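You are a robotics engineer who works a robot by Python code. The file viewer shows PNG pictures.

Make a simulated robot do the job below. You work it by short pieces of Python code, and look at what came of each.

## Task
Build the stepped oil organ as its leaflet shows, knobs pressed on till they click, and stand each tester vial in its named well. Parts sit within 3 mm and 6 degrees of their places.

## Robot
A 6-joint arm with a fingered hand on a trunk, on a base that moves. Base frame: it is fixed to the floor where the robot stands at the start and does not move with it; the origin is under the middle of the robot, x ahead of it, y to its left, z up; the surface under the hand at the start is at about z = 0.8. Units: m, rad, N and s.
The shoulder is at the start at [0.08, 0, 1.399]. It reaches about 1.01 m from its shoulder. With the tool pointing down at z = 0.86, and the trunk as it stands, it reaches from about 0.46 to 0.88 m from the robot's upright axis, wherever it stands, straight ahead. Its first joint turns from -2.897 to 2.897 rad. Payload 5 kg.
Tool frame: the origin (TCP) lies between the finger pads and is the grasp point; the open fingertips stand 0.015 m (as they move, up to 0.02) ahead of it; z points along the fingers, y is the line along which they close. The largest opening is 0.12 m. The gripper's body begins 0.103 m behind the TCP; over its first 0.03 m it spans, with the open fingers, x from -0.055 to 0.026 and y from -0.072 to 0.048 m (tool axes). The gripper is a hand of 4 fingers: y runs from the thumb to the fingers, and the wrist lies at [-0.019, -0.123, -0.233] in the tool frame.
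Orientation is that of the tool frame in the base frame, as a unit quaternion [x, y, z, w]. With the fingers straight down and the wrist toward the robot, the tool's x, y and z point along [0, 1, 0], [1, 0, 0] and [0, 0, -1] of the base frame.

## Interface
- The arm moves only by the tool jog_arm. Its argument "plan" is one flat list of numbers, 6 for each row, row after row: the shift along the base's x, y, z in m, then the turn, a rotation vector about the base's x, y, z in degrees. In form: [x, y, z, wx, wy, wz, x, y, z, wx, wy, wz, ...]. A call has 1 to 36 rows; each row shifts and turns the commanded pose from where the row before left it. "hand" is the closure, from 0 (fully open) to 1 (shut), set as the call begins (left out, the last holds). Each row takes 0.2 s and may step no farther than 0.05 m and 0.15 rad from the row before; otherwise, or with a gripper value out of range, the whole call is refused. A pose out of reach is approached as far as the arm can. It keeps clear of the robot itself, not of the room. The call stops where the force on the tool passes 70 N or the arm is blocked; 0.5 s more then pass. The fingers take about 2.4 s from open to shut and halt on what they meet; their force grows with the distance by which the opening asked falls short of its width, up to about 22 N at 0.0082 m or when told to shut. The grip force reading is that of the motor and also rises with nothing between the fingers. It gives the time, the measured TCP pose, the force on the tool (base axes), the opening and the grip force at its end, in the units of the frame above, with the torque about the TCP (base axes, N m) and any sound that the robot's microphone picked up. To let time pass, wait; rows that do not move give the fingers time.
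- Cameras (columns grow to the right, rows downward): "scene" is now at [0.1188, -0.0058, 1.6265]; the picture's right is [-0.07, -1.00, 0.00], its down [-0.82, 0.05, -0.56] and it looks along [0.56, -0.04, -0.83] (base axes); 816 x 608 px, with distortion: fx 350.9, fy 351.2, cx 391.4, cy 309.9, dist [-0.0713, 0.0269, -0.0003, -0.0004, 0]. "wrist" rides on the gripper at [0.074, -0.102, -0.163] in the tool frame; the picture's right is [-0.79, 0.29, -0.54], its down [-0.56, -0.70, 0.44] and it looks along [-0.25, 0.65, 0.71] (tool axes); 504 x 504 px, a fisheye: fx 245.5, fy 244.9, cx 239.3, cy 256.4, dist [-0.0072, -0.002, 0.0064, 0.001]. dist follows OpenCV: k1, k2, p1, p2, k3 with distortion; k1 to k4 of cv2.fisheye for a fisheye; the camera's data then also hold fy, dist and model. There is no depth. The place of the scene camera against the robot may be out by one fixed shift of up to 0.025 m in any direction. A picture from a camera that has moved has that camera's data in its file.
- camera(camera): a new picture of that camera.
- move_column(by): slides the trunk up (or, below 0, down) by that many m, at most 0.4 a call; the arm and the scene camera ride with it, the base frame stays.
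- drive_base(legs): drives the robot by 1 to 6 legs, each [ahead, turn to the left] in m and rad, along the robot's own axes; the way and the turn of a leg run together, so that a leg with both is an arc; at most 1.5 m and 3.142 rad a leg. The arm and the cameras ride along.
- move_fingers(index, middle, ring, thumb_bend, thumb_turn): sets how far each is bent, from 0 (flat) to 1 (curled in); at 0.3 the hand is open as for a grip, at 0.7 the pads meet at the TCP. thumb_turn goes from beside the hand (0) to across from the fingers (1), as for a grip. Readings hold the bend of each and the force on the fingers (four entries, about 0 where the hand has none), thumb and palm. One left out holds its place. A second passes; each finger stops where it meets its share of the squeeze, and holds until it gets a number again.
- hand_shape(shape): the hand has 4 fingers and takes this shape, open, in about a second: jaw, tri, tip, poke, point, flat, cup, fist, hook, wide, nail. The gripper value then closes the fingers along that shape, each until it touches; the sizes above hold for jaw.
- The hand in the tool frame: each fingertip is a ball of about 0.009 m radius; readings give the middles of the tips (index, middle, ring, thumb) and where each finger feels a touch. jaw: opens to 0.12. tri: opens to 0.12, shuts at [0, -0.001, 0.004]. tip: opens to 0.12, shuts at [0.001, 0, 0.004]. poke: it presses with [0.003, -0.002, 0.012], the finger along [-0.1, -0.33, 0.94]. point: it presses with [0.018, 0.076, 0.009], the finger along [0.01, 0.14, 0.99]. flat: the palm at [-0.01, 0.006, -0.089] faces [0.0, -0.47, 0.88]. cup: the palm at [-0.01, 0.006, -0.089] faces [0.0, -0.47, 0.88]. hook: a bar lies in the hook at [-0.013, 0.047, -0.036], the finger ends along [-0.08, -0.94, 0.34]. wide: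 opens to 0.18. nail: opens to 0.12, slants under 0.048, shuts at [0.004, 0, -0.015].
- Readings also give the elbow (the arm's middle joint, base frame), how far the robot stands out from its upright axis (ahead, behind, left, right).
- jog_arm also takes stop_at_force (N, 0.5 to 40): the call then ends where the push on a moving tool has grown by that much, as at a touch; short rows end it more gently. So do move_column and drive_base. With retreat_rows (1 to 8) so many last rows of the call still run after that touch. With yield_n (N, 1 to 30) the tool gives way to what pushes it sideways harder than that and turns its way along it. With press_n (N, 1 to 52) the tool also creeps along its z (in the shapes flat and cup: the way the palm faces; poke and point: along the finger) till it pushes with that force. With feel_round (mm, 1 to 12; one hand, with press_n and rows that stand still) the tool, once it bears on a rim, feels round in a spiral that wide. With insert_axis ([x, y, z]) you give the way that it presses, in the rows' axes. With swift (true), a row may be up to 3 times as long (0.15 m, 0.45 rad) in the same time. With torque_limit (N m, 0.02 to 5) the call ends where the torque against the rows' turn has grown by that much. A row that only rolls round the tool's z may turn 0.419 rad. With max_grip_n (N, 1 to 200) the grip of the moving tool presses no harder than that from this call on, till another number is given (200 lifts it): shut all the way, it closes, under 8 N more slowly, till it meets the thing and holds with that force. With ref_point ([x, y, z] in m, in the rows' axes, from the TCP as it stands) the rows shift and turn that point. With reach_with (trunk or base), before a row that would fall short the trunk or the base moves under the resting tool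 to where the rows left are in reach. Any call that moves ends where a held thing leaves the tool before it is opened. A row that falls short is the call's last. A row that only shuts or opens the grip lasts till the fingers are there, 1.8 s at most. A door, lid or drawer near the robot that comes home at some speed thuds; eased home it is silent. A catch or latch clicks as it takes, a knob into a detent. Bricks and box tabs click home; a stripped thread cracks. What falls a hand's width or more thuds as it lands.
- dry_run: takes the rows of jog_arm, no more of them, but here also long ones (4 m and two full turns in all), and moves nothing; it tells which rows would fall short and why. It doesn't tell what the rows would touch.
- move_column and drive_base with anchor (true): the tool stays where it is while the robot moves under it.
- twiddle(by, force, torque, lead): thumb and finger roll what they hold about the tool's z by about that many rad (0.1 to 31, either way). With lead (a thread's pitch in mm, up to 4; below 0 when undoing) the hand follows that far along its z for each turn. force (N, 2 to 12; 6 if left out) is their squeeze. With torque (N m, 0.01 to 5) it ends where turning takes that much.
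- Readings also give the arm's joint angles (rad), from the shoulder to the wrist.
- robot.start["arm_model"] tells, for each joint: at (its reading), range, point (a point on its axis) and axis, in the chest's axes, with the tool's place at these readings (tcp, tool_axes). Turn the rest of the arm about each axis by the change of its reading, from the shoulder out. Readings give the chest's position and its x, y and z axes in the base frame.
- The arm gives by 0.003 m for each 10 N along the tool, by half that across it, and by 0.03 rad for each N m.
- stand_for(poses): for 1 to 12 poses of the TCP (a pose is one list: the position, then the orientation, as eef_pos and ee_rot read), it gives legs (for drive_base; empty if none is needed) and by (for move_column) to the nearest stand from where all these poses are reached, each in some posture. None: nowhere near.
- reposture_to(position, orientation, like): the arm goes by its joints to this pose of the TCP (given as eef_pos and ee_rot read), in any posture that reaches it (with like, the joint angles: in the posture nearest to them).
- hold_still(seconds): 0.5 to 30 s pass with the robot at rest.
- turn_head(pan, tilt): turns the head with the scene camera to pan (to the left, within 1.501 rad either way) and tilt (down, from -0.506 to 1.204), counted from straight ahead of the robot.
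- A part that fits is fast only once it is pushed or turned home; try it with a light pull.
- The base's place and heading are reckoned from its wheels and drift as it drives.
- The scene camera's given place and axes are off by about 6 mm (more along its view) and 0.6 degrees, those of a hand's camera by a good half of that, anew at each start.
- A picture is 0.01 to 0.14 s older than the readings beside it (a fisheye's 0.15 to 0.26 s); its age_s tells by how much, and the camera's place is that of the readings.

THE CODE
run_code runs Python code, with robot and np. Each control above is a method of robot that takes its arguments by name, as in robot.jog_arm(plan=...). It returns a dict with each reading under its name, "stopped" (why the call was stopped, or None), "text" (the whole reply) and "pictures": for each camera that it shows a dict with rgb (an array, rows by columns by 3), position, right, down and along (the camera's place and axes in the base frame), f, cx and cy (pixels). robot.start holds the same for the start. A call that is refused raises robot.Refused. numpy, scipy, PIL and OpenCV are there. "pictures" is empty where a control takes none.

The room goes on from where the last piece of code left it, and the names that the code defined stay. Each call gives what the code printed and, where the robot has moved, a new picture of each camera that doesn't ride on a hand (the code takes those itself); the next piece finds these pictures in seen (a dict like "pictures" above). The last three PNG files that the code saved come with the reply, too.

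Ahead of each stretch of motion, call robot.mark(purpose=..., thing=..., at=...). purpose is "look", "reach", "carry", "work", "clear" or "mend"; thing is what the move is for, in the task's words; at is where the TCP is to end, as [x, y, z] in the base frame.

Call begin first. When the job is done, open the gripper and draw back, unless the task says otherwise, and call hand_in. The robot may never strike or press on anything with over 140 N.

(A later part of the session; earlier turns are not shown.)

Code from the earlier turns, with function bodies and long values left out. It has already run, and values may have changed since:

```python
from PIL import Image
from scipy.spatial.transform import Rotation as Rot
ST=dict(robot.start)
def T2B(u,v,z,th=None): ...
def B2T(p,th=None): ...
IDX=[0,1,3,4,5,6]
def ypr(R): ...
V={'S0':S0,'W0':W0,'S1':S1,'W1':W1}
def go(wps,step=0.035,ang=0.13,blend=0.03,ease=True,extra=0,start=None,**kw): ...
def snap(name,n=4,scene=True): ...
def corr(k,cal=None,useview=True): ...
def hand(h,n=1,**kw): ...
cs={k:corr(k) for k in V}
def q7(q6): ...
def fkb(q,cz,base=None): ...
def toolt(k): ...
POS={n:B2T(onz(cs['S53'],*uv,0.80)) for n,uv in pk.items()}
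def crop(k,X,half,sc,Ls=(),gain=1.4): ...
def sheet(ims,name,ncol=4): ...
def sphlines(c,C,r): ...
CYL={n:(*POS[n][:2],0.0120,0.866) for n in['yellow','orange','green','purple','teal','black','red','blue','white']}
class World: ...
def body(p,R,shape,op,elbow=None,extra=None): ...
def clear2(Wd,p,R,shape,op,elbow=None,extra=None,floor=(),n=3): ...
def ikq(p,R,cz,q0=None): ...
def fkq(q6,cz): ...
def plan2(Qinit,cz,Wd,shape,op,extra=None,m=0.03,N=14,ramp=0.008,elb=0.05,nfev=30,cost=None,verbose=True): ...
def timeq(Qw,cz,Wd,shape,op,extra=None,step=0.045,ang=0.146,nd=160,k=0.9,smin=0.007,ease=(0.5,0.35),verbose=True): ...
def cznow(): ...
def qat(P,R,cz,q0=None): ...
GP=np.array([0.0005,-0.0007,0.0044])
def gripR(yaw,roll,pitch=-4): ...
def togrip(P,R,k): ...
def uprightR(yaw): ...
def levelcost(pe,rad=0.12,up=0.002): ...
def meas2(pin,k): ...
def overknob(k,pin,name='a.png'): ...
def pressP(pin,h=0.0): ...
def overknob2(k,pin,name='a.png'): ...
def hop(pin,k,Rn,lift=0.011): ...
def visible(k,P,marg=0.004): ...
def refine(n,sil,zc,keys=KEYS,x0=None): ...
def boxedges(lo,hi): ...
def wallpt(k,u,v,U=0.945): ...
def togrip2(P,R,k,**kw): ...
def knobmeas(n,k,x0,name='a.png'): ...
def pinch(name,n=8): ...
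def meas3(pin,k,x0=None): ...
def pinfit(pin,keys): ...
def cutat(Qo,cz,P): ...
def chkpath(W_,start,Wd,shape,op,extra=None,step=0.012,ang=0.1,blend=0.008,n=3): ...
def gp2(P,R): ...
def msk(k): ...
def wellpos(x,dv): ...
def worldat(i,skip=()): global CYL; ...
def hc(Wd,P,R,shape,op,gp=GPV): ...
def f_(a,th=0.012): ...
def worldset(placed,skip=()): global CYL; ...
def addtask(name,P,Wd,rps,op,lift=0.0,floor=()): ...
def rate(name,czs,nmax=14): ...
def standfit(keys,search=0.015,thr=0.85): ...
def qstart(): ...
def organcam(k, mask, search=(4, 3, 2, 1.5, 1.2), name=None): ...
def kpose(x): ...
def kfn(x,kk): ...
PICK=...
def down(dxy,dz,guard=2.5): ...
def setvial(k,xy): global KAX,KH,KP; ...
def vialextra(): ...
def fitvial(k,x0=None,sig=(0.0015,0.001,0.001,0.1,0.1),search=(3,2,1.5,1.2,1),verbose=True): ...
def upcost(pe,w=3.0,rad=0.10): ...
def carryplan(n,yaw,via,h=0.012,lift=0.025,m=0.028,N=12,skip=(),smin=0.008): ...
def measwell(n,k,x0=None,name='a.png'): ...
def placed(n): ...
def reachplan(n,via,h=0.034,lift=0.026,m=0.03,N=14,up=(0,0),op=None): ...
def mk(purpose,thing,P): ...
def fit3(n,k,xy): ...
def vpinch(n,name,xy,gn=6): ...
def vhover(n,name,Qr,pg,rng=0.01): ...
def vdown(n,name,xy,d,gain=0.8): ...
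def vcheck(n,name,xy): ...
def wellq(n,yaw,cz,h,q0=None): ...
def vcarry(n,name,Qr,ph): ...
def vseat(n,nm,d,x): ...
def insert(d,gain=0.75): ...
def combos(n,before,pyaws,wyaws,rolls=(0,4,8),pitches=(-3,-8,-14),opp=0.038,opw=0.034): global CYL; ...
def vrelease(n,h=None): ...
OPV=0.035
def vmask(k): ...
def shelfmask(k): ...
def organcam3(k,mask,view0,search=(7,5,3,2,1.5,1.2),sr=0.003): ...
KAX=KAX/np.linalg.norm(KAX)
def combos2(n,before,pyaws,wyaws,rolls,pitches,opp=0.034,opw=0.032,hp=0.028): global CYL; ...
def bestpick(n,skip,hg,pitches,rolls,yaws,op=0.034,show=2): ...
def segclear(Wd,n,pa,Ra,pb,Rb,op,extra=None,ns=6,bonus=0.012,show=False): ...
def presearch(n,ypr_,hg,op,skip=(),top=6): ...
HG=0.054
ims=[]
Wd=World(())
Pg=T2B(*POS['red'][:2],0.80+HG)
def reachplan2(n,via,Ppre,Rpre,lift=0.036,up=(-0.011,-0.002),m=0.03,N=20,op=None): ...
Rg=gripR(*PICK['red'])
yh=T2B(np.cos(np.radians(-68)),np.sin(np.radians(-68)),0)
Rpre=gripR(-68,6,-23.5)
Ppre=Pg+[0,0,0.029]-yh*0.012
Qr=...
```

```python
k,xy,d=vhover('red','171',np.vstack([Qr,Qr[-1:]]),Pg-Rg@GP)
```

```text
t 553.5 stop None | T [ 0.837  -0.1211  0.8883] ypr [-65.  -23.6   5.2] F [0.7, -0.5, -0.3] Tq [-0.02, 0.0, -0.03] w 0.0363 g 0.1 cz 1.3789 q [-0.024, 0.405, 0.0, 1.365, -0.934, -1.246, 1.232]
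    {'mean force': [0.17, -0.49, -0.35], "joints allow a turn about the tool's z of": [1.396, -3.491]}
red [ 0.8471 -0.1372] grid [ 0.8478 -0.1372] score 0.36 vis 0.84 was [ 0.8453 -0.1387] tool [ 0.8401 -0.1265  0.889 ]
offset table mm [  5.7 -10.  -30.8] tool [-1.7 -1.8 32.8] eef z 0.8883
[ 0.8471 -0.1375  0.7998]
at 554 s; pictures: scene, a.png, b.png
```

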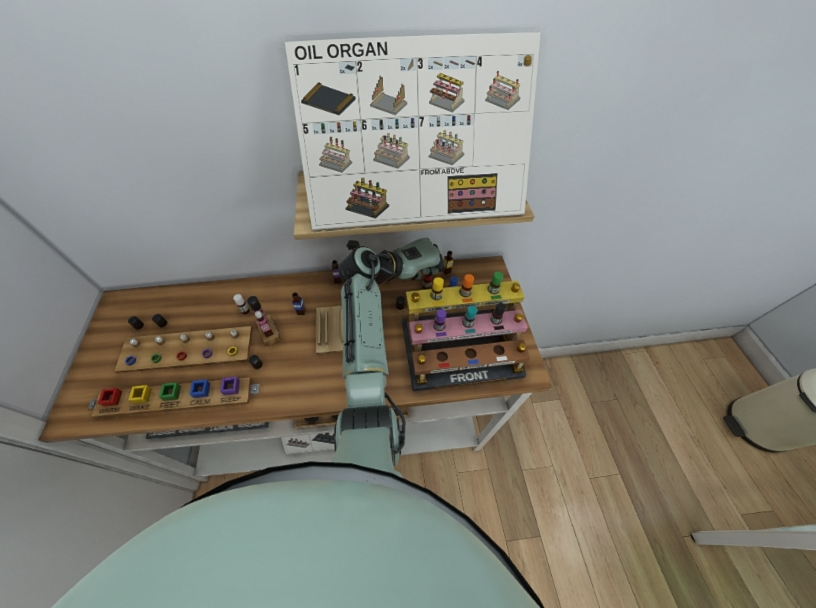

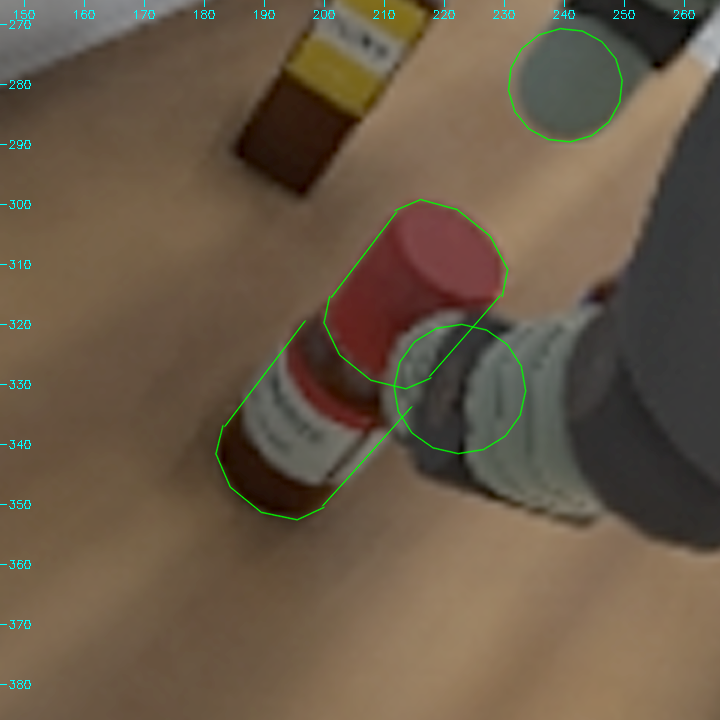

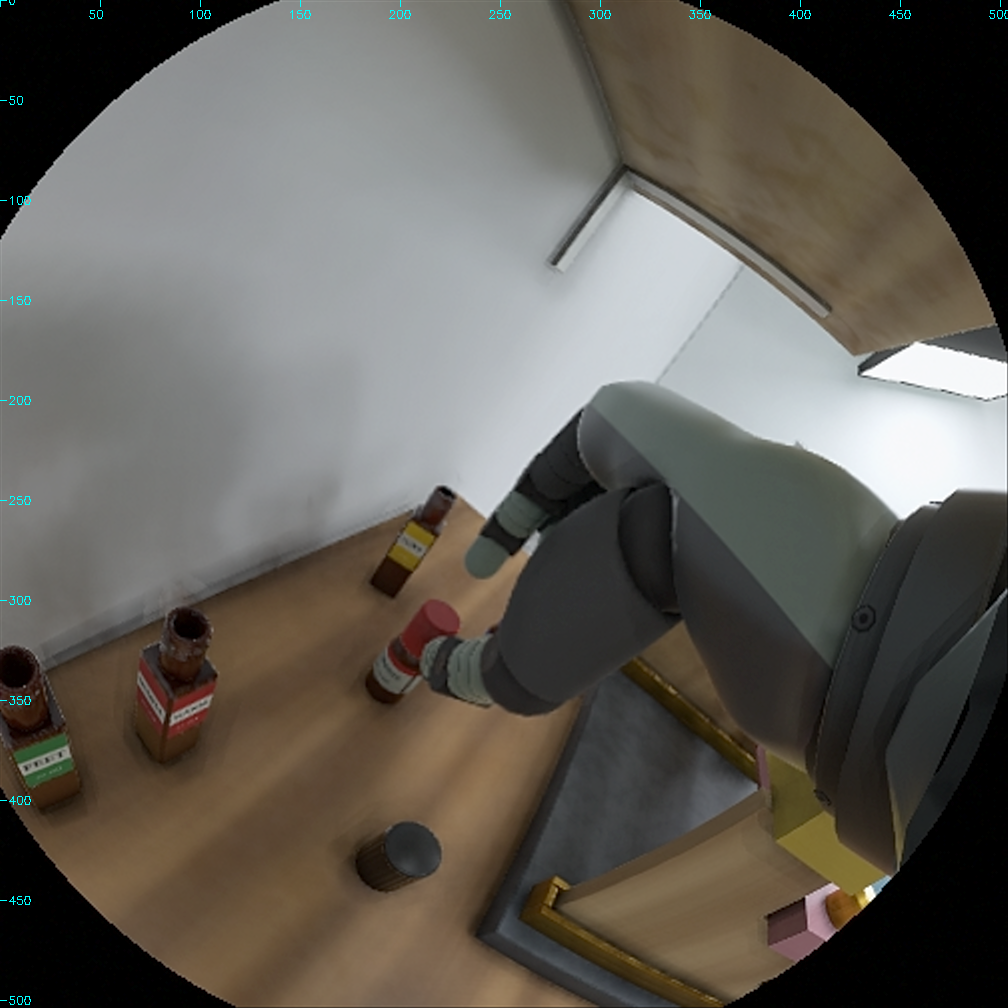

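```python
def vgoin(n,k,xy,ypr_,dp=-6,hm=0.017,check=True):
    sv=CYL[n];CYL[n]=(xy[0],xy[1],0.0106,0.8654);Wd=World(());CYL[n]=sv
    Pg=T2B(*xy,0.80+HG);Rg=gripR(*ypr_);Rm=gripR(ypr_[0],ypr_[1],ypr_[2]+dp);Pm=Pg+[0,0,hm];p,R=toolt(k)
    a=segclear(Wd,n,p,R,Pm-Rm@GP,Rm,0.036,show=True,ns=3);b=segclear(Wd,n,Pm-Rm@GP,Rm,Pg-Rg@GP,Rg,0.036,show=True,ns=3)
    if min(a,b)<0.015: print('too tight');return False
    go([togrip(Pm,Rm,k),togrip(Pg,Rg,k)],step=0.008,ang=0.04,blend=0.006,extra=2);return True
if vgoin('red',k,xy,PICK['red']):
    k,xy,d,good=vcheck('red','172',xy)
```

```text
t0.0 [ 0.84  -0.127  0.889] [-66. -24.   5.] red 19(27) wshelf 25(50) shY 37(47) leaf 42(50) [-0.02  0.4   1.37 -0.93 -1.25  1.23] 
   t0.5 [ 0.843 -0.132  0.882] [-66. -22.   5.] red 12(27) wshelf 24(50) shY 36(47) bYel 41(1) [-0.    0.42  1.35 -0.89 -1.24  1.22] 
   t1.0 [ 0.846 -0.137  0.875] [-66. -20.   6.] red 7(27) wshelf 24(50) bYel 32(2) shY 36(47) [ 0.02  0.43  1.33 -0.85 -1.24  1.21] 
   t0.0 [ 0.846 -0.137  0.875] [-66. -20.   6.] red 7(27) wshelf 24(50) bYel 32(2) shY 36(47) [ 0.02  0.43  1.33 -0.85 -1.24  1.21] 
   t0.5 [ 0.846 -0.137  0.867] [-66. -17.   6.] red 7(27) wshelf 22(50) bYel 27(2) blue 34(22) [ 0.03  0.44  1.31 -0.8  -1.24  1.19] 
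   t1.0 [ 0.846 -0.137  0.858] [-67. -14.   6.] red 7(27) wshelf 21(50) blue 25(22) bYel 26(2) [ 0.05  0.46  1.29 -0.74 -1.25  1.17] 
too tight
at 554 s; pictures: none, as the robot has not moved
```

```python
def vgoin(n,k,xy,ypr_,dp=-6,hm=0.017):
    sv=CYL[n];CYL[n]=(xy[0],xy[1],0.0106,0.8654);Wd=World(());CYL[n]=sv
    Pg=T2B(*xy,0.80+HG);Rg=gripR(*ypr_);Rm=gripR(ypr_[0],ypr_[1],ypr_[2]+dp);Pm=Pg+[0,0,hm];p,R=toolt(k)
    a=segclear(Wd,n,p,R,Pm-Rm@GP,Rm,0.036,show=True,ns=3);b=segclear(Wd,n,Pm-Rm@GP,Rm,Pg-Rg@GP,Rg,0.036,show=True,ns=3)
    if min(a,b)<0.009: print('too tight');return False
    go([togrip(Pm,Rm,k),togrip(Pg,Rg,k)],step=0.008,ang=0.04,blend=0.006,extra=2);return True
if vgoin('red',k,xy,PICK['red']):
    k,xy,d,good=vcheck('red','172',xy)
```

```text
t0.0 [ 0.84  -0.127  0.889] [-66. -24.   5.] red 19(27) wshelf 25(50) shY 37(47) leaf 42(50) [-0.02  0.4   1.37 -0.93 -1.25  1.23] 
   t0.5 [ 0.843 -0.132  0.882] [-66. -22.   5.] red 12(27) wshelf 24(50) shY 36(47) bYel 41(1) [-0.    0.42  1.35 -0.89 -1.24  1.22] 
   t1.0 [ 0.846 -0.137  0.875] [-66. -20.   6.] red 7(27) wshelf 24(50) bYel 32(2) shY 36(47) [ 0.02  0.43  1.33 -0.85 -1.24  1.21] 
   t0.0 [ 0.846 -0.137  0.875] [-66. -20.   6.] red 7(27) wshelf 24(50) bYel 32(2) shY 36(47) [ 0.02  0.43  1.33 -0.85 -1.24  1.21] 
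   t0.5 [ 0.846 -0.137  0.867] [-66. -17.   6.] red 7(27) wshelf 22(50) bYel 27(2) blue 34(22) [ 0.03  0.44  1.31 -0.8  -1.24  1.19] 
   t1.0 [ 0.846 -0.137  0.858] [-67. -14.   6.] red 7(27) wshelf 21(50) blue 25(22) bYel 26(2) [ 0.05  0.46  1.29 -0.74 -1.25  1.17] 
t 555.2 stop None | T [ 0.8417 -0.1306  0.8561] ypr [-66.1 -13.9   6. ] F [-0.9, -0.6, -0.4] Tq [-0.04, -0.02, -0.05] w 0.0363 g 0.1 cz 1.3789 q [0.045, 0.454, 0.0, 1.29, -0.75, -1.243, 1.176]
    {'mean force': [0.32, 0.41, 0.16], "joints allow a turn about the tool's z of": [1.047, -2.793]}
   now [ 0.8403 -0.1318  0.8582] [-66.1  -13.98   5.98] err mm [-0.4 -1.6  0.5] rows 8
red [ 0.8469 -0.1405] grid [ 0.8471 -0.1407] score 0.33 vis 0.64 was [ 0.8471 -0.1372] tool [ 0.8457 -0.139   0.8586]
offset table mm [ 0.2 -1.5 -0.2] tool [-0.5  1.4  0.5] eef z 0.8561
[ 0.8469 -0.1402  0.8003]
horizontal, tool axes [-0.4  1.4  0.3]
at 555 s; pictures: scene, a.png
```

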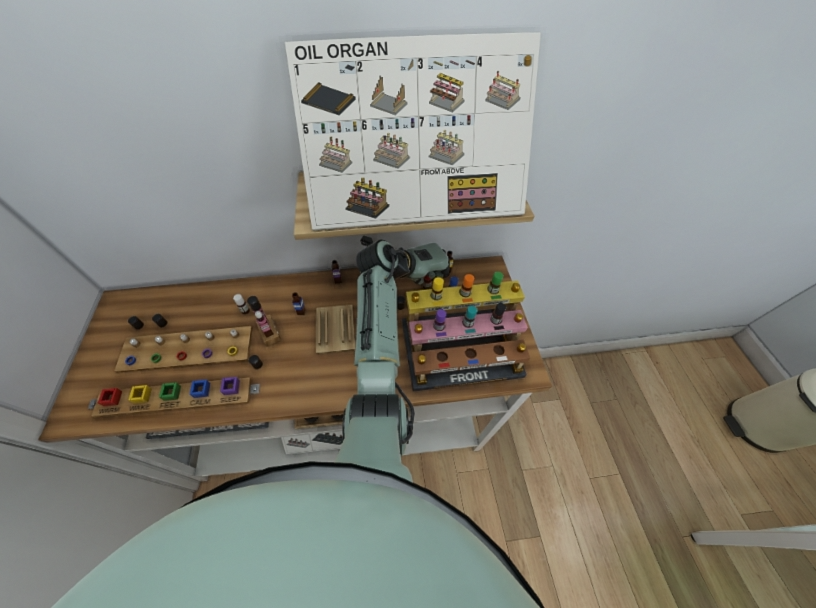

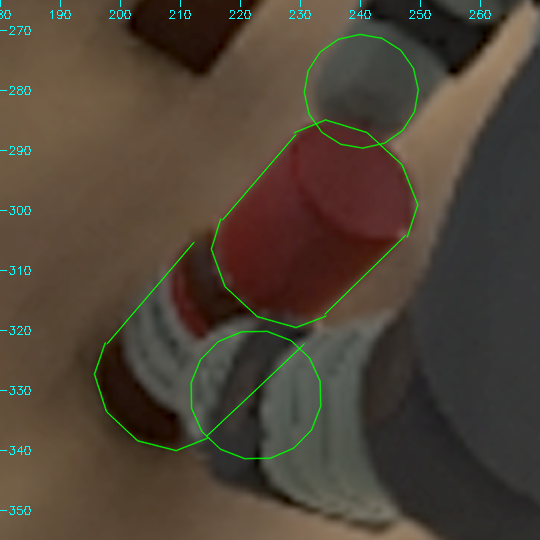

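```python
xy0=xy.copy()
hand(1.0,2,max_grip_n=6);snap('173',scene=False);k='W173';cs[k]=corr(k);print(ST.get('touch'))
setvial(k,xy0);KAX=KAX/np.linalg.norm(KAX);CYL.pop('red',None)
t=V[k]['st']['touch'];mid=(np.array(t[0])+np.array(t[3]))/2
x,b,a,L=fitvial(k,np.r_[mid,0,0],search=(4,3,2,1.5,1.2,1));p,R=toolt(k)
Image.fromarray(crop(k,p+R@(b+a*0.035),45,8,L,gain=1.6)).save('a.png')
```

```text
t 556.7 stop None | T [ 0.8416 -0.1306  0.8562] ypr [-66.1 -13.9   6.1] F [0.5, -0.1, -0.2] Tq [-0.04, 0.01, -0.01] w 0.0197 g 5.5 cz 1.3789 q [0.045, 0.454, 0.0, 1.29, -0.75, -1.243, 1.176]
    {'mean force': [0.01, 0.07, 0.02], 'touch': [[0.002, 0.0114, 0.0026], None, None, [0.0021, -0.0109, 0.0041]], "joints allow a turn about the tool's z of": [1.047, -2.793]}
   now [ 0.8404 -0.132   0.8582] [-66.1  -14.     5.99] ff [4.3, 0.0, 0.1, 0.0, 4.3, 0.0] tips [[0.0019, 0.0185, 0.0049], [-0.0113, -0.0038, -0.0603], [-0.0332, -0.0082, -0.0694], [0.0013, -0.0187, 0.0033]] bend [0.63, 0.96, 0.98, 0.64, 1.0]
[[0.002, 0.0114, 0.0026], None, None, [0.0021, -0.0109, 0.0041]]
KP [0.0002 0.0009 0.0033] KAX [ 0.104  0.241 -0.965] KH 0.0557 touch mid [0.002  0.0003 0.0034]
edgefit n 105 med 0.22 inl 0.86
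W173 x [ 0.0007  0.0011  0.0026  0.0077 -0.0303] axis [-0.018  0.025  1.   ] tilt 1.8 bottom [ 0.8483 -0.1417  0.8008]
at 557 s; pictures: scene, a.png
```

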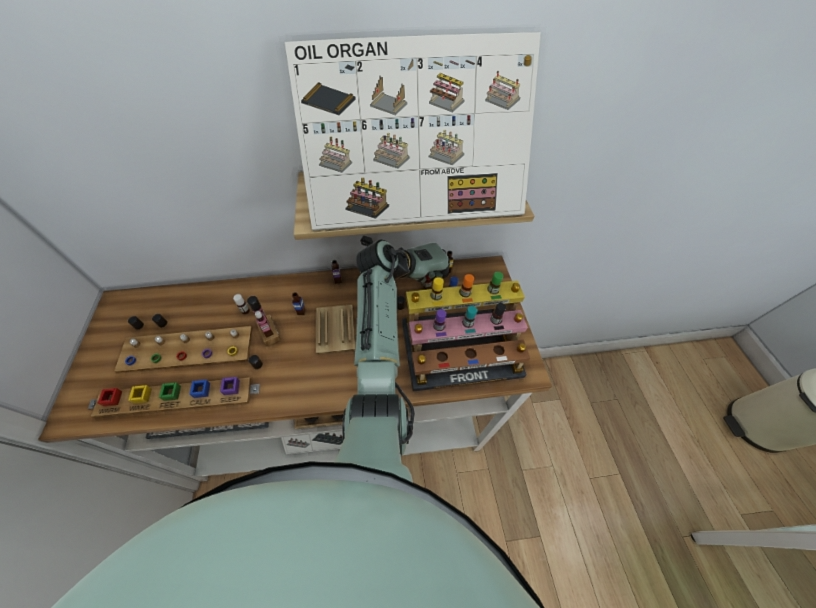

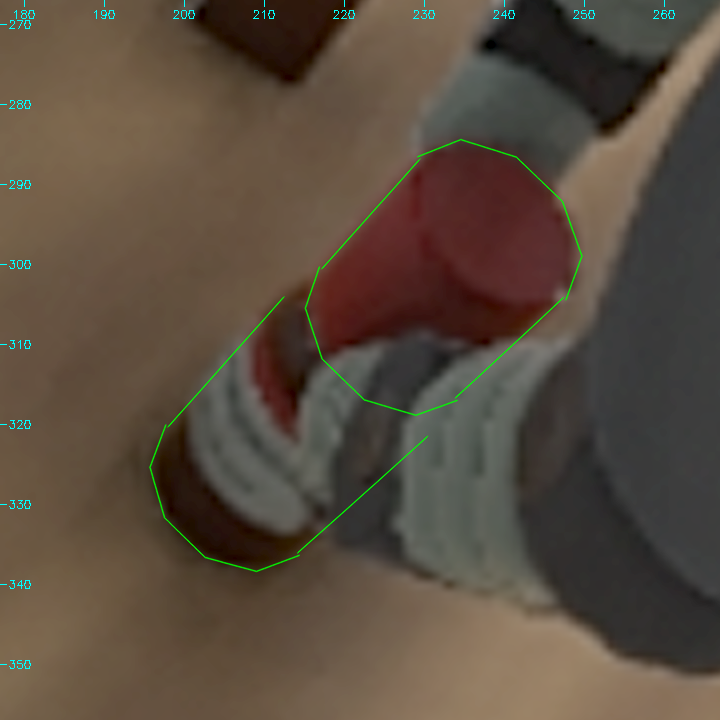

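```python
KP=x[:3].copy();KAX=a.copy()
def carryplan2(n,yaw,via,first,h=0.012,m=0.027,N=20,smin=0.008,w=2.0):
    cz=cznow();Wd=World(());ex=vialextra();q0=qstart();p0,R0_,_=fkq(q0,cz)
    qup=ikq(p0+T2B(*first[0]),R0_@Rot.from_euler('x',first[1],degrees=True).as_matrix(),cz,q7(q0))[0][IDX];Qs=[qup]
    for P,y,dp in via:
        R=uprightR(y)@Rot.from_euler('x',dp,degrees=True).as_matrix();q,e=ikq(T2B(*P),R,cz,q7(Qs[-1]));Qs.append(q[IDX])
        if e>1e-3: print('via short',e)
    qh,ph,Rh=wellq(n,yaw,cz,h,Qs[-1]);lc=levelcost(ph,0.10,0.012)
    def cost(p,R): return np.hypot(lc(p,R),(w if B2T(p)[0]<0.66 else w*max(0.15,1-(B2T(p)[0]-0.66)/0.08))*np.linalg.norm((R@KAX)[:2]))
    Qo=plan2(Qs+[qh],cz,Wd,'tip',0.02,ex,m=m,N=N,cost=cost,nfev=50)
    Qr=timeq(np.vstack([q0,Qo]),cz,Wd,'tip',0.02,ex,smin=smin,step=0.04)
    for q in Qr[::2]:
        p,R,el=fkq(q,cz);print('  ',B2T(p).round(3),ypr(R).round(0),'tilt %.0f'%np.degrees(np.arccos(min(1,(R@KAX)[2]))),clear2(Wd,p,R,'tip',0.02,el,ex,n=3)[1],q.round(2))
    return Qr,ph
BIAS=np.array([0.0025,0.002,0.0])
Qr,ph=carryplan2('red',-88,[((0.82,-0.06,0.91),-62,-16),((0.76,0.01,0.93),-60,-10),((0.66,0.02,0.96),-65,0),((0.58,-0.02,0.98),-75,0),((0.565,-0.09,0.975),-84,0)],((0,0,0.012),-4))
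```

```text
opt 5.4s 0.202
rows 24 len 0.48 table -4@0%(62) shB 8@100%(62) shP 12@100%(62) wshelf 23@0%(50) blue 24@0%(22) c3 26@27%(62) q6 -1.94 q4 1.29
   [ 0.846 -0.138  0.858] [-67. -14.   6.] tilt 2 table -4(62) wshelf 23(50) blue 24(22) [ 0.05  0.45  1.29 -0.75 -1.24  1.17]
   [ 0.847 -0.139  0.869] [-67. -18.   6.] tilt 5 table 8(62) wshelf 24(50) bYel 32(2) [ 0.03  0.44  1.31 -0.82 -1.24  1.21]
   [ 0.837 -0.122  0.88 ] [-64. -21.   6.] tilt 8 table 19(62) wshelf 26(50) shY 30(47) [-0.01  0.39  1.4  -0.85 -1.23  1.18]
   [ 0.819 -0.088  0.899] [-60. -22.   5.] tilt 10 wshelf 27(50) c3 36(62) pinL3 38(43) [-0.07  0.32  1.54 -0.86 -1.28  1.11]
   [ 0.799 -0.052  0.922] [-58. -21.   4.] tilt 9 c3 29(62) shY 30(18) wshelf 33(50) [-0.13  0.28  1.68 -0.84 -1.37  1.03]
   [ 0.77  -0.021  0.944] [-56. -20.   3.] tilt 8 shY 27(21) wshelf 31(51) pinL3 35(22) [-0.19  0.24  1.83 -0.83 -1.48  0.95]
   [ 0.731 -0.004  0.963] [-56. -17.   4.] tilt 5 pinL3 27(22) wshelf 29(51) shY 34(0) [-0.22  0.2   1.98 -0.81 -1.6   0.91]
   [ 0.682 -0.006  0.982] [-61. -14.   5.] tilt 1 pinL3 31(1) shY 32(0) shP 42(62) [-0.22  0.15  2.14 -0.8  -1.75  0.89]
   [ 0.633 -0.021  0.998] [-66. -12.   6.] tilt 0 pinL2 31(62) shP 33(62) shY 34(62) [-0.21  0.11  2.27 -0.85 -1.87  0.88]
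   [ 0.594 -0.049  1.002] [-73. -12.   6.] tilt 0 shP 26(62) pinL2 27(62) chL2 45(62) [-0.17  0.07  2.34 -0.9  -1.93  0.9 ]
   [ 0.573 -0.088  0.986] [-82. -12.   5.] tilt 0 shP 28(62) pinL1 31(62) chL2 38(62) [-0.09  0.04  2.31 -0.92 -1.93  0.97]
   [ 0.576 -0.117  0.957] [-87. -13.   5.] tilt 0 shP 18(62) shB 18(62) pinL1 26(62) [-0.02  0.03  2.21 -0.91 -1.88  1.07]
   [ 0.583 -0.12   0.946] [-87. -12.   6.] tilt 0 shB 8(62) shP 12(62) pinL1 27(62) [-0.01  0.03  2.18 -0.9  -1.86  1.1 ]
at 557 s; pictures: none, as the robot has not moved
```

```python
k,d,x,a=vcarry('red','174',np.vstack([Qr,Qr[-1:]]),ph)
```

```text
t 562.1 stop None | T [ 0.5792 -0.1161  0.9459] ypr [-86.7 -12.1   5.8] F [-0.6, -0.1, -0.7] Tq [0.01, 0.0, -0.03] w 0.0186 g 6.3 cz 1.3789 q [-0.007, 0.033, 0.0, 2.176, -0.888, -1.855, 1.096]
    {'mean force': [-0.13, -0.09, -0.57], 'touch': [[0.0014, 0.0104, 0.0028], None, None, [0.0033, -0.0104, 0.005]], "joints allow a turn about the tool's z of": [0.175, -2.269]}
edgefit n 879 med 0.18 inl 0.88
W174 cam shift [1.3 1.6 1. ] [-0.08 -0.12  0.23]
edgefit n 103 med 0.3 inl 0.83
W174 x [ 0.002   0.0011  0.0026  0.0173 -0.0204] axis [-0.017  0.015  1.   ] tilt 1.3 bottom [ 0.5832 -0.1243  0.8878]
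well - vial bottom mm [ -1.9   0.7 -11.2] nominal [  0.5  -0.4 -11.2] touch [[0.0014, 0.0104, 0.0028], None, None, [0.0033, -0.0104, 0.005]]
at 562 s; pictures: scene, a.png
```

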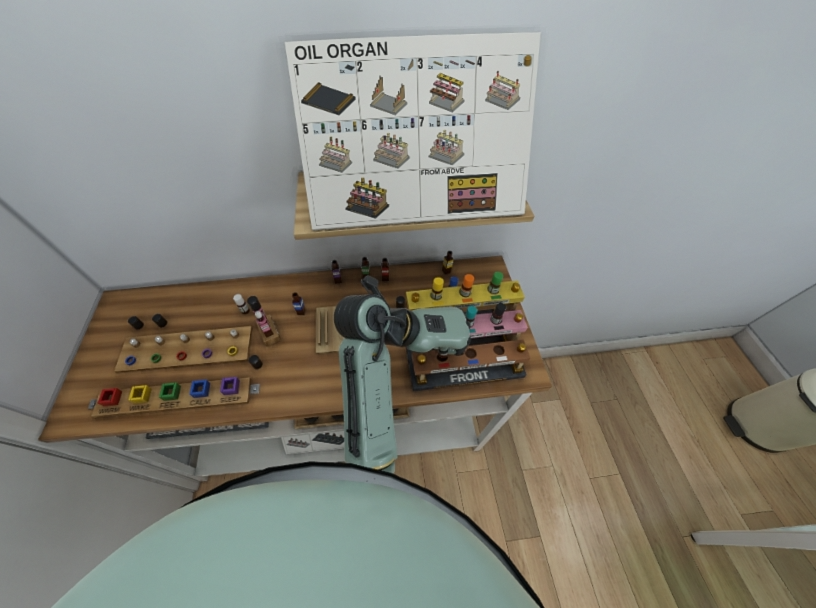

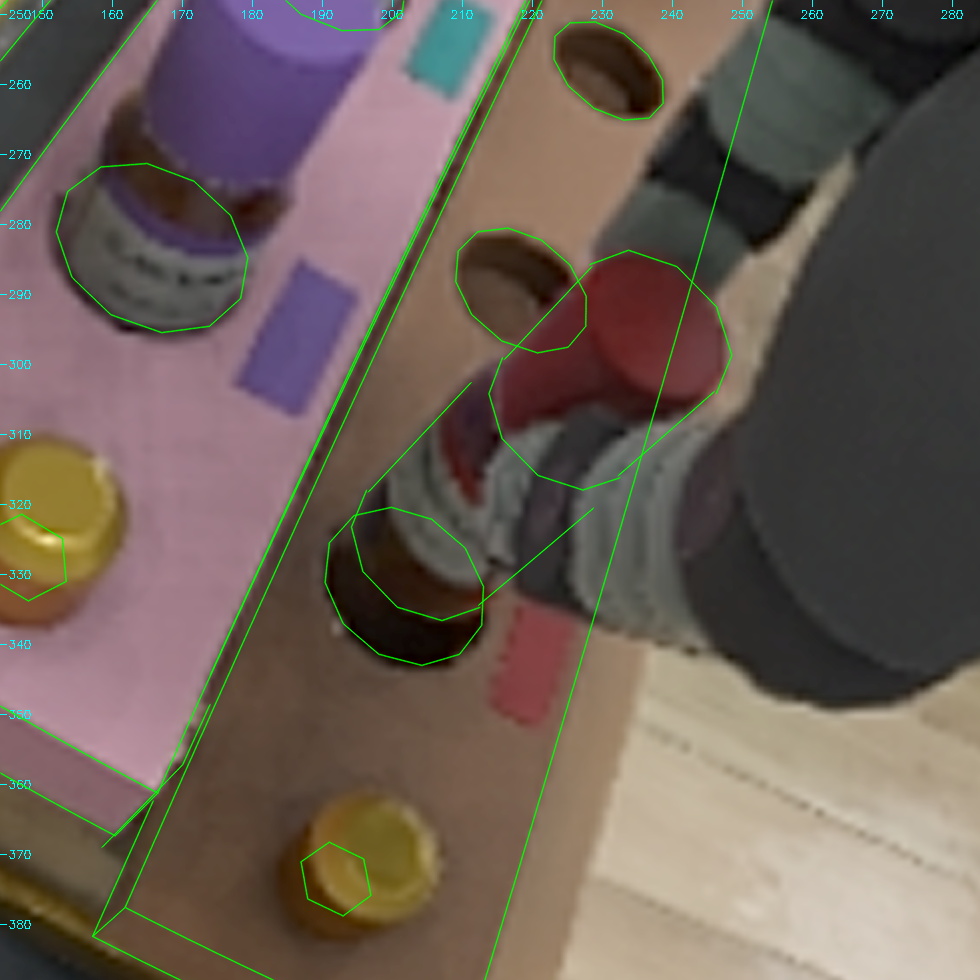

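```python
d[0]+=0.0007
k,d,x,a=vseat('red','175',d,x)
```

```text
t 563.0 stop None | T [ 0.5766 -0.1138  0.9405] ypr [-86.7 -12.1   5.8] F [0.1, 0.6, -1.2] Tq [0.01, -0.03, 0.02] w 0.0187 g 5.7 cz 1.3789 q [-0.01, 0.021, 0.0, 2.171, -0.887, -1.845, 1.114]
    {'touch': [[0.0024, 0.0118, 0.0036], None, None, [0.0019, -0.0114, 0.0051]], "joints allow a turn about the tool's z of": [0.175, -2.443]}
   now [ 0.5764 -0.1138  0.9405] [-86.79 -12.07   5.67] moved [-0.7  1.4 -5.7] F_T [-0.   0.6 -1.2] ff [4.7, 0.0, 0.1, 0.0, 4.6, 0.1]
edgefit n 872 med 0.18 inl 0.88
W175 cam shift [2.9 2.1 1.1] [-0.08 -0.12  0.28]
edgefit n 99 med 0.24 inl 0.79
W175 x [ 0.0016  0.0011  0.0025  0.0148 -0.0202] axis [-0.014  0.016  1.   ] tilt 1.2 bottom [ 0.5803 -0.1234  0.882 ]
well - vial bottom mm [ 1.  -0.3 -5.5] nominal [ 2.8 -1.4 -5.3] touch [[0.0024, 0.0118, 0.0036], None, None, [0.0019, -0.0114, 0.0051]]
t 565.9 stop stopped in row 12: the force on the tool changed by as much as was asked; the commanded pose now lies on the row's line, as far along as the tool got | T [ 0.5773 -0.1151  0.9227] ypr [-86.7 -12.1   5.8] F [0.2, -1.4, 0.3] Tq [0.01, -0.02, 0.0] w 0.0186 g 6.2 cz 1.3789 q [-0.01, 0.002, 0.0, 2.133, -0.874, -1.808, 1.159]
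    {'touch': [[0.0023, 0.0124, 0.0032], None, None, [0.0015, -0.0098, 0.0048]], "joints allow a turn about the tool's z of": [0.349, -2.443], 'stopped in row 12': "the force on the tool changed by as much as was asked; the commanded pose now lies on the row's line, as far along as the tool got"}
   now [ 0.5762 -0.1144  0.9215] [-86.87 -12.02   5.71] moved [ -0.3  -0.6 -19. ] F_T [ 0.4 -1.3  0.3] ff [5.1, 0.0, 0.1, 0.0, 4.8, 0.1]
went down 17.8 of 17.5 None
edgefit n 830 med 0.16 inl 0.91
W175b cam shift [1.7 1.2 1.2] [-0.02  0.08  0.15]
edgefit n 100 med 0.14 inl 0.87
W175b x [ 0.0016  0.0014  0.002  -0.0339 -0.1397] axis [0.027 0.135 0.991] tilt 7.9 bottom [ 0.5798 -0.1302  0.864 ]
well - vial bottom mm [ 1.6  6.5 12.6] nominal [ 0.8 -1.5 13.8] touch [[0.0023, 0.0124, 0.0032], None, None, [0.0015, -0.0098, 0.0048]]
at 566 s; pictures: scene, a.png, b.png
```

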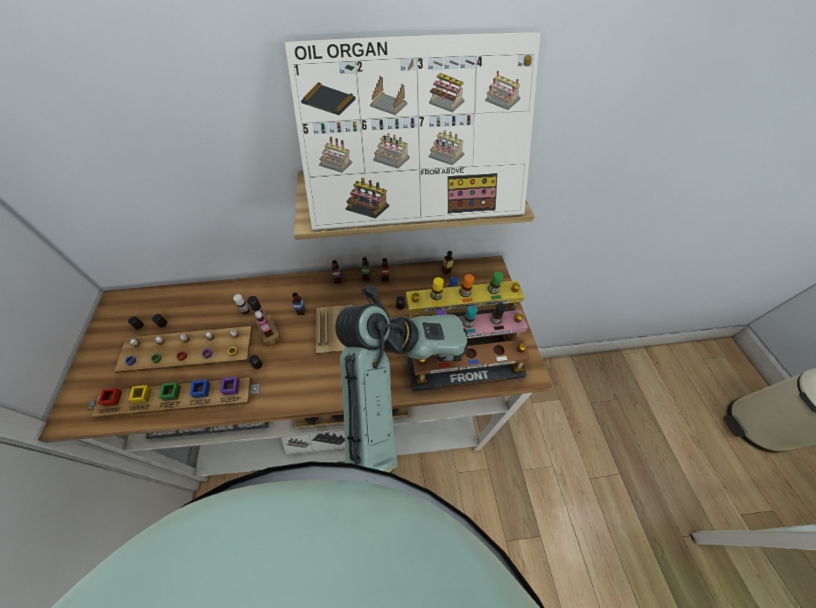

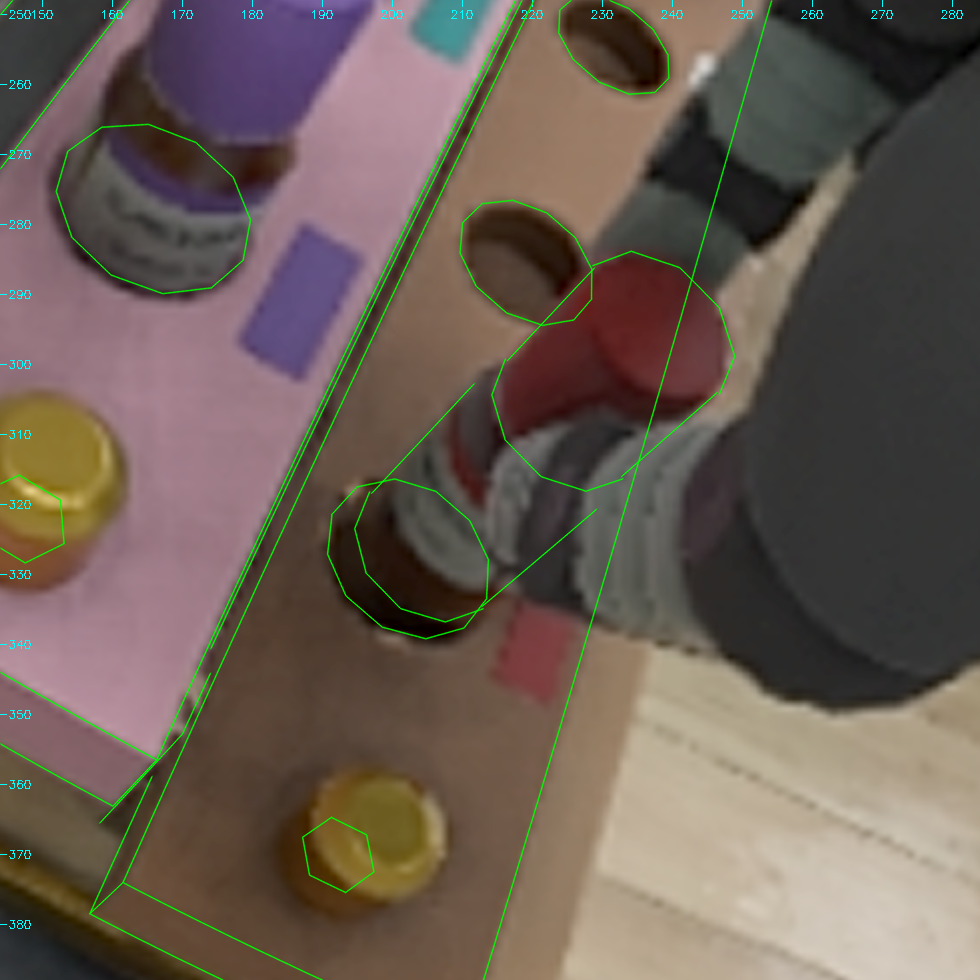

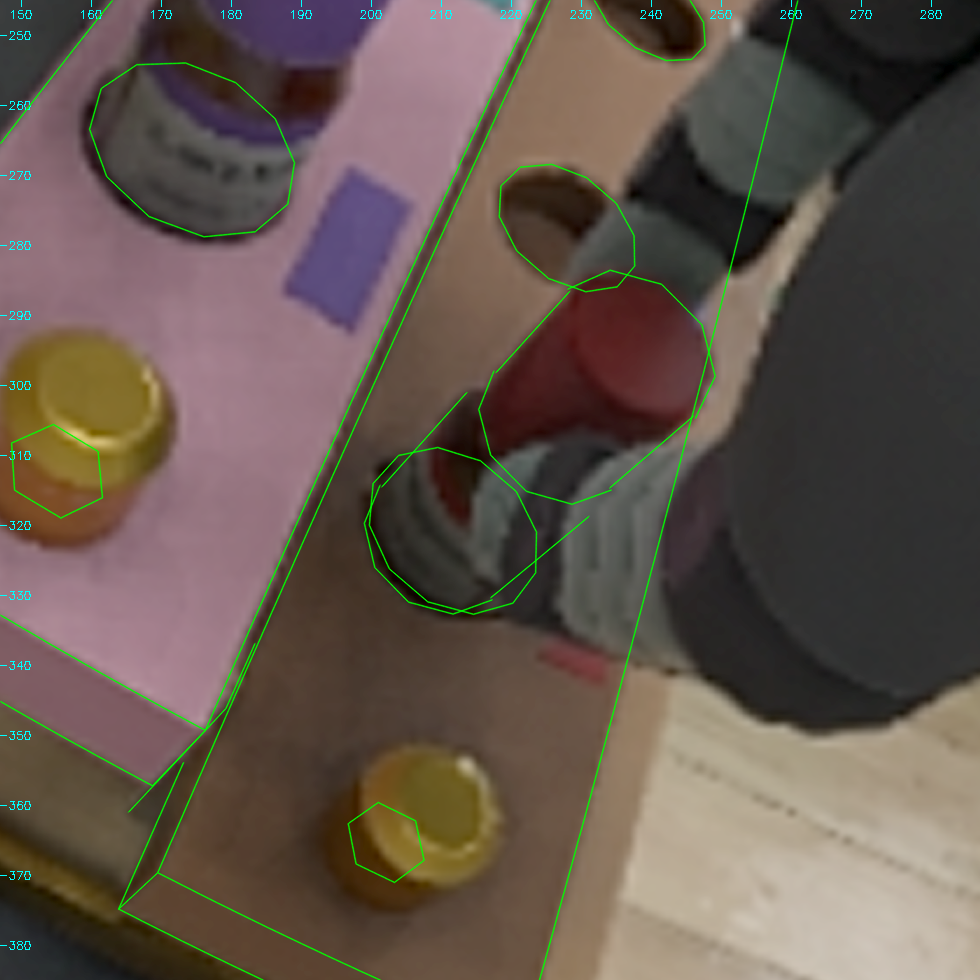

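```python
vrelease('red')
HG=0.056
combos2('white',[],(-50,-40,-30,-20,-10,0,10),(-100,-90,-80),(4,7),(-3,-6),opp=0.035,opw=0.035,hp=0.034)
```

```text
t 567.6 stop None | T [ 0.5774 -0.1151  0.9225] ypr [-86.7 -12.1   5.8] F [-0.1, 0.3, 1.1] Tq [0.02, -0.02, 0.0] w 0.0347 g 0.1 cz 1.3789 q [-0.01, 0.002, 0.0, 2.131, -0.874, -1.808, 1.159]
    {'mean force': [-0.08, -0.1, 0.43], "joints allow a turn about the tool's z of": [0.349, -2.443]}
   now [ 0.5762 -0.1144  0.9213] [-86.88 -12.01   5.7 ] ff [0.0, 0.1, 0.0, 0.0, 0.0, 0.0] tips [[0.0006, 0.0265, 0.0055], [-0.0105, -0.0049, -0.056], [-0.033, -0.008, -0.0653], [0.0, -0.0287, 0.0043]] bend [0.57, 0.93, 0.95, 0.58, 1.0]
white 4 -3 | pick 10 board 28(27) pk1 28(32) stand 42(27) h0 | put -90 shP 18(0) pinR1 20(0) chR2 26(0) h0
white 4 -6 | pick -10 board 27(27) pk1 28(18) table 46(27) h0 | put -90 shP 18(0) pinR1 22(0) chR2 27(0) h0
white 7 -3 | pick -10 pk1 28(18) board 28(27) table 47(27) h0 | put -90 shP 18(0) pinR1 20(0) chR2 26(0) h0
white 7 -6 | pick 0 board 27(27) pk1 29(33) stand 45(27) h0 | put -90 shP 18(0) pinR1 22(0) chR2 27(0) h0
at 568 s; pictures: scene
```

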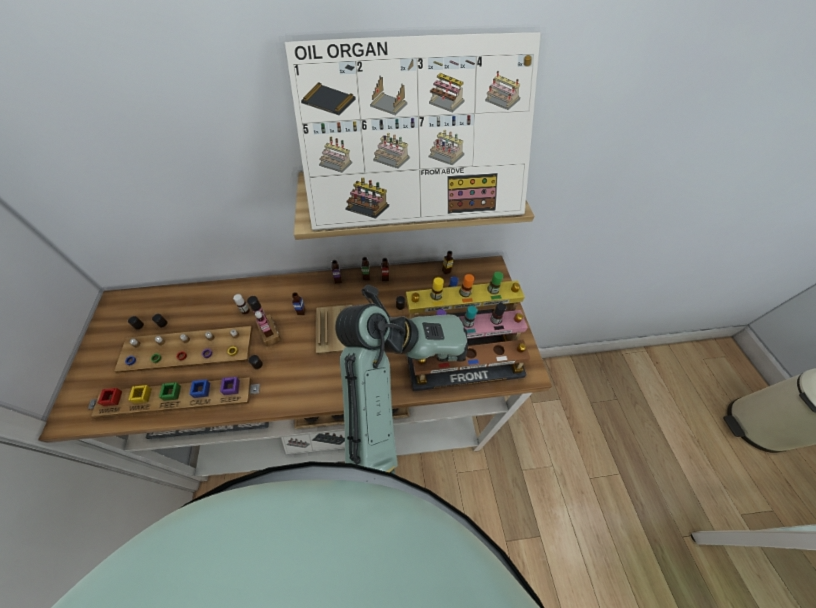

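```python
PICK['white']=(-12,5,-5)
Qr,pg=reachplan('white',[((0.58,0.0,0.97),(-68,6,-10)),((0.63,0.22,0.98),(-40,5,-6)),((0.73,0.39,0.96),(-20,5,-5))],lift=0.036,up=(-0.011,-0.0005),N=16)
```

```text
opt 5.3s 0.32
rows 24 len 0.64 red 4@0%(0) pinL1 14@0%(27) shP 17@0%(0) white 18@100%(27) chL2 22@0%(27) purple 27@15%(1) q6 -1.9 q4 1.34
   [ 0.582 -0.12   0.922] [-87. -12.   6.] red 4(0) pinL1 14(27) [-0.01  0.    2.14 -0.87 -1.81  1.16]
   [ 0.578 -0.121  0.933] [-87. -12.   6.] red 5(0) shP 23(27) [-0.    0.01  2.16 -0.88 -1.83  1.13]
   [ 0.573 -0.121  0.95 ] [-87. -12.   6.] red 13(27) shP 35(27) [-0.    0.02  2.21 -0.89 -1.87  1.08]
   [ 0.581 -0.096  0.966] [-84. -12.   6.] red 28(0) purple 34(1) [-0.07  0.03  2.25 -0.9  -1.89  1.04]
   [ 0.6   -0.049  0.973] [-76. -12.   6.] pinL2 33(0) purple 34(2) [-0.17  0.04  2.26 -0.89 -1.9   1.02]
   [0.624 0.012 0.977] [-67. -11.   6.] shY 47(1) pinL2 57(0) [-0.3   0.08  2.24 -0.87 -1.9   0.98]
   [0.658 0.093 0.979] [-55. -10.   5.] wshelf 70(35) leaf 89(35) [-0.44  0.15  2.17 -0.82 -1.88  0.95]
   [0.691 0.173 0.979] [-45.  -9.   5.] wshelf 41(35) leaf 65(35) [-0.54  0.24  2.06 -0.76 -1.83  0.92]
   [0.721 0.244 0.978] [-36.  -8.   5.] pk2 48(27) wshelf 51(37) [-0.61  0.32  1.93 -0.7  -1.76  0.9 ]
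   [0.749 0.308 0.972] [-27.  -7.   5.] pk1 33(27) pk2 35(27) [-0.65  0.41  1.78 -0.63 -1.67  0.88]
   [0.776 0.35  0.955] [-21.  -6.   5.] pk1 29(27) pk2 49(27) [-0.66  0.46  1.63 -0.56 -1.55  0.85]
   [0.809 0.373 0.915] [-14.  -5.   5.] pk1 31(20) white 37(0) [-0.63  0.51  1.44 -0.48 -1.37  0.81]
   [0.823 0.379 0.894] [-12.  -5.   5.] white 18(27) pk1 35(19) [-0.62  0.53  1.34 -0.45 -1.29  0.79]
grip (np.float64(0.026920703592380767), 'pk1 27(18) board 27(27) table 46(27)', array([-0.6156,  0.5195,  0.    ,  1.2653, -0.4625, -1.204 ,  0.835 ]))
at 568 s; pictures: none, as the robot has not moved
```

```python
k,xy,d=vhover('white','176',Qr,pg)
```

```text
t 572.9 stop None | T [0.8149 0.3875 0.8928] ypr [-11.   -5.1   5. ] F [-0.7, -0.1, 0.8] Tq [-0.03, 0.04, 0.03] w 0.0345 g 0.1 cz 1.3789 q [-0.62, 0.538, 0.0, 1.332, -0.452, -1.281, 0.798]
    {"joints allow a turn about the tool's z of": [1.047, -2.094]}
white [0.8244 0.3778] grid [0.8243 0.377 ] score 0.34 vis 0.75 was [0.8228 0.38  ] tool [0.824  0.3811 0.8946]
offset table mm [  0.5  -4.2 -34.2] tool [-7.  -1.6 33.7] eef z 0.8928
[0.8238 0.3781 0.8011]
at 573 s; pictures: scene, a.png, b.png
```

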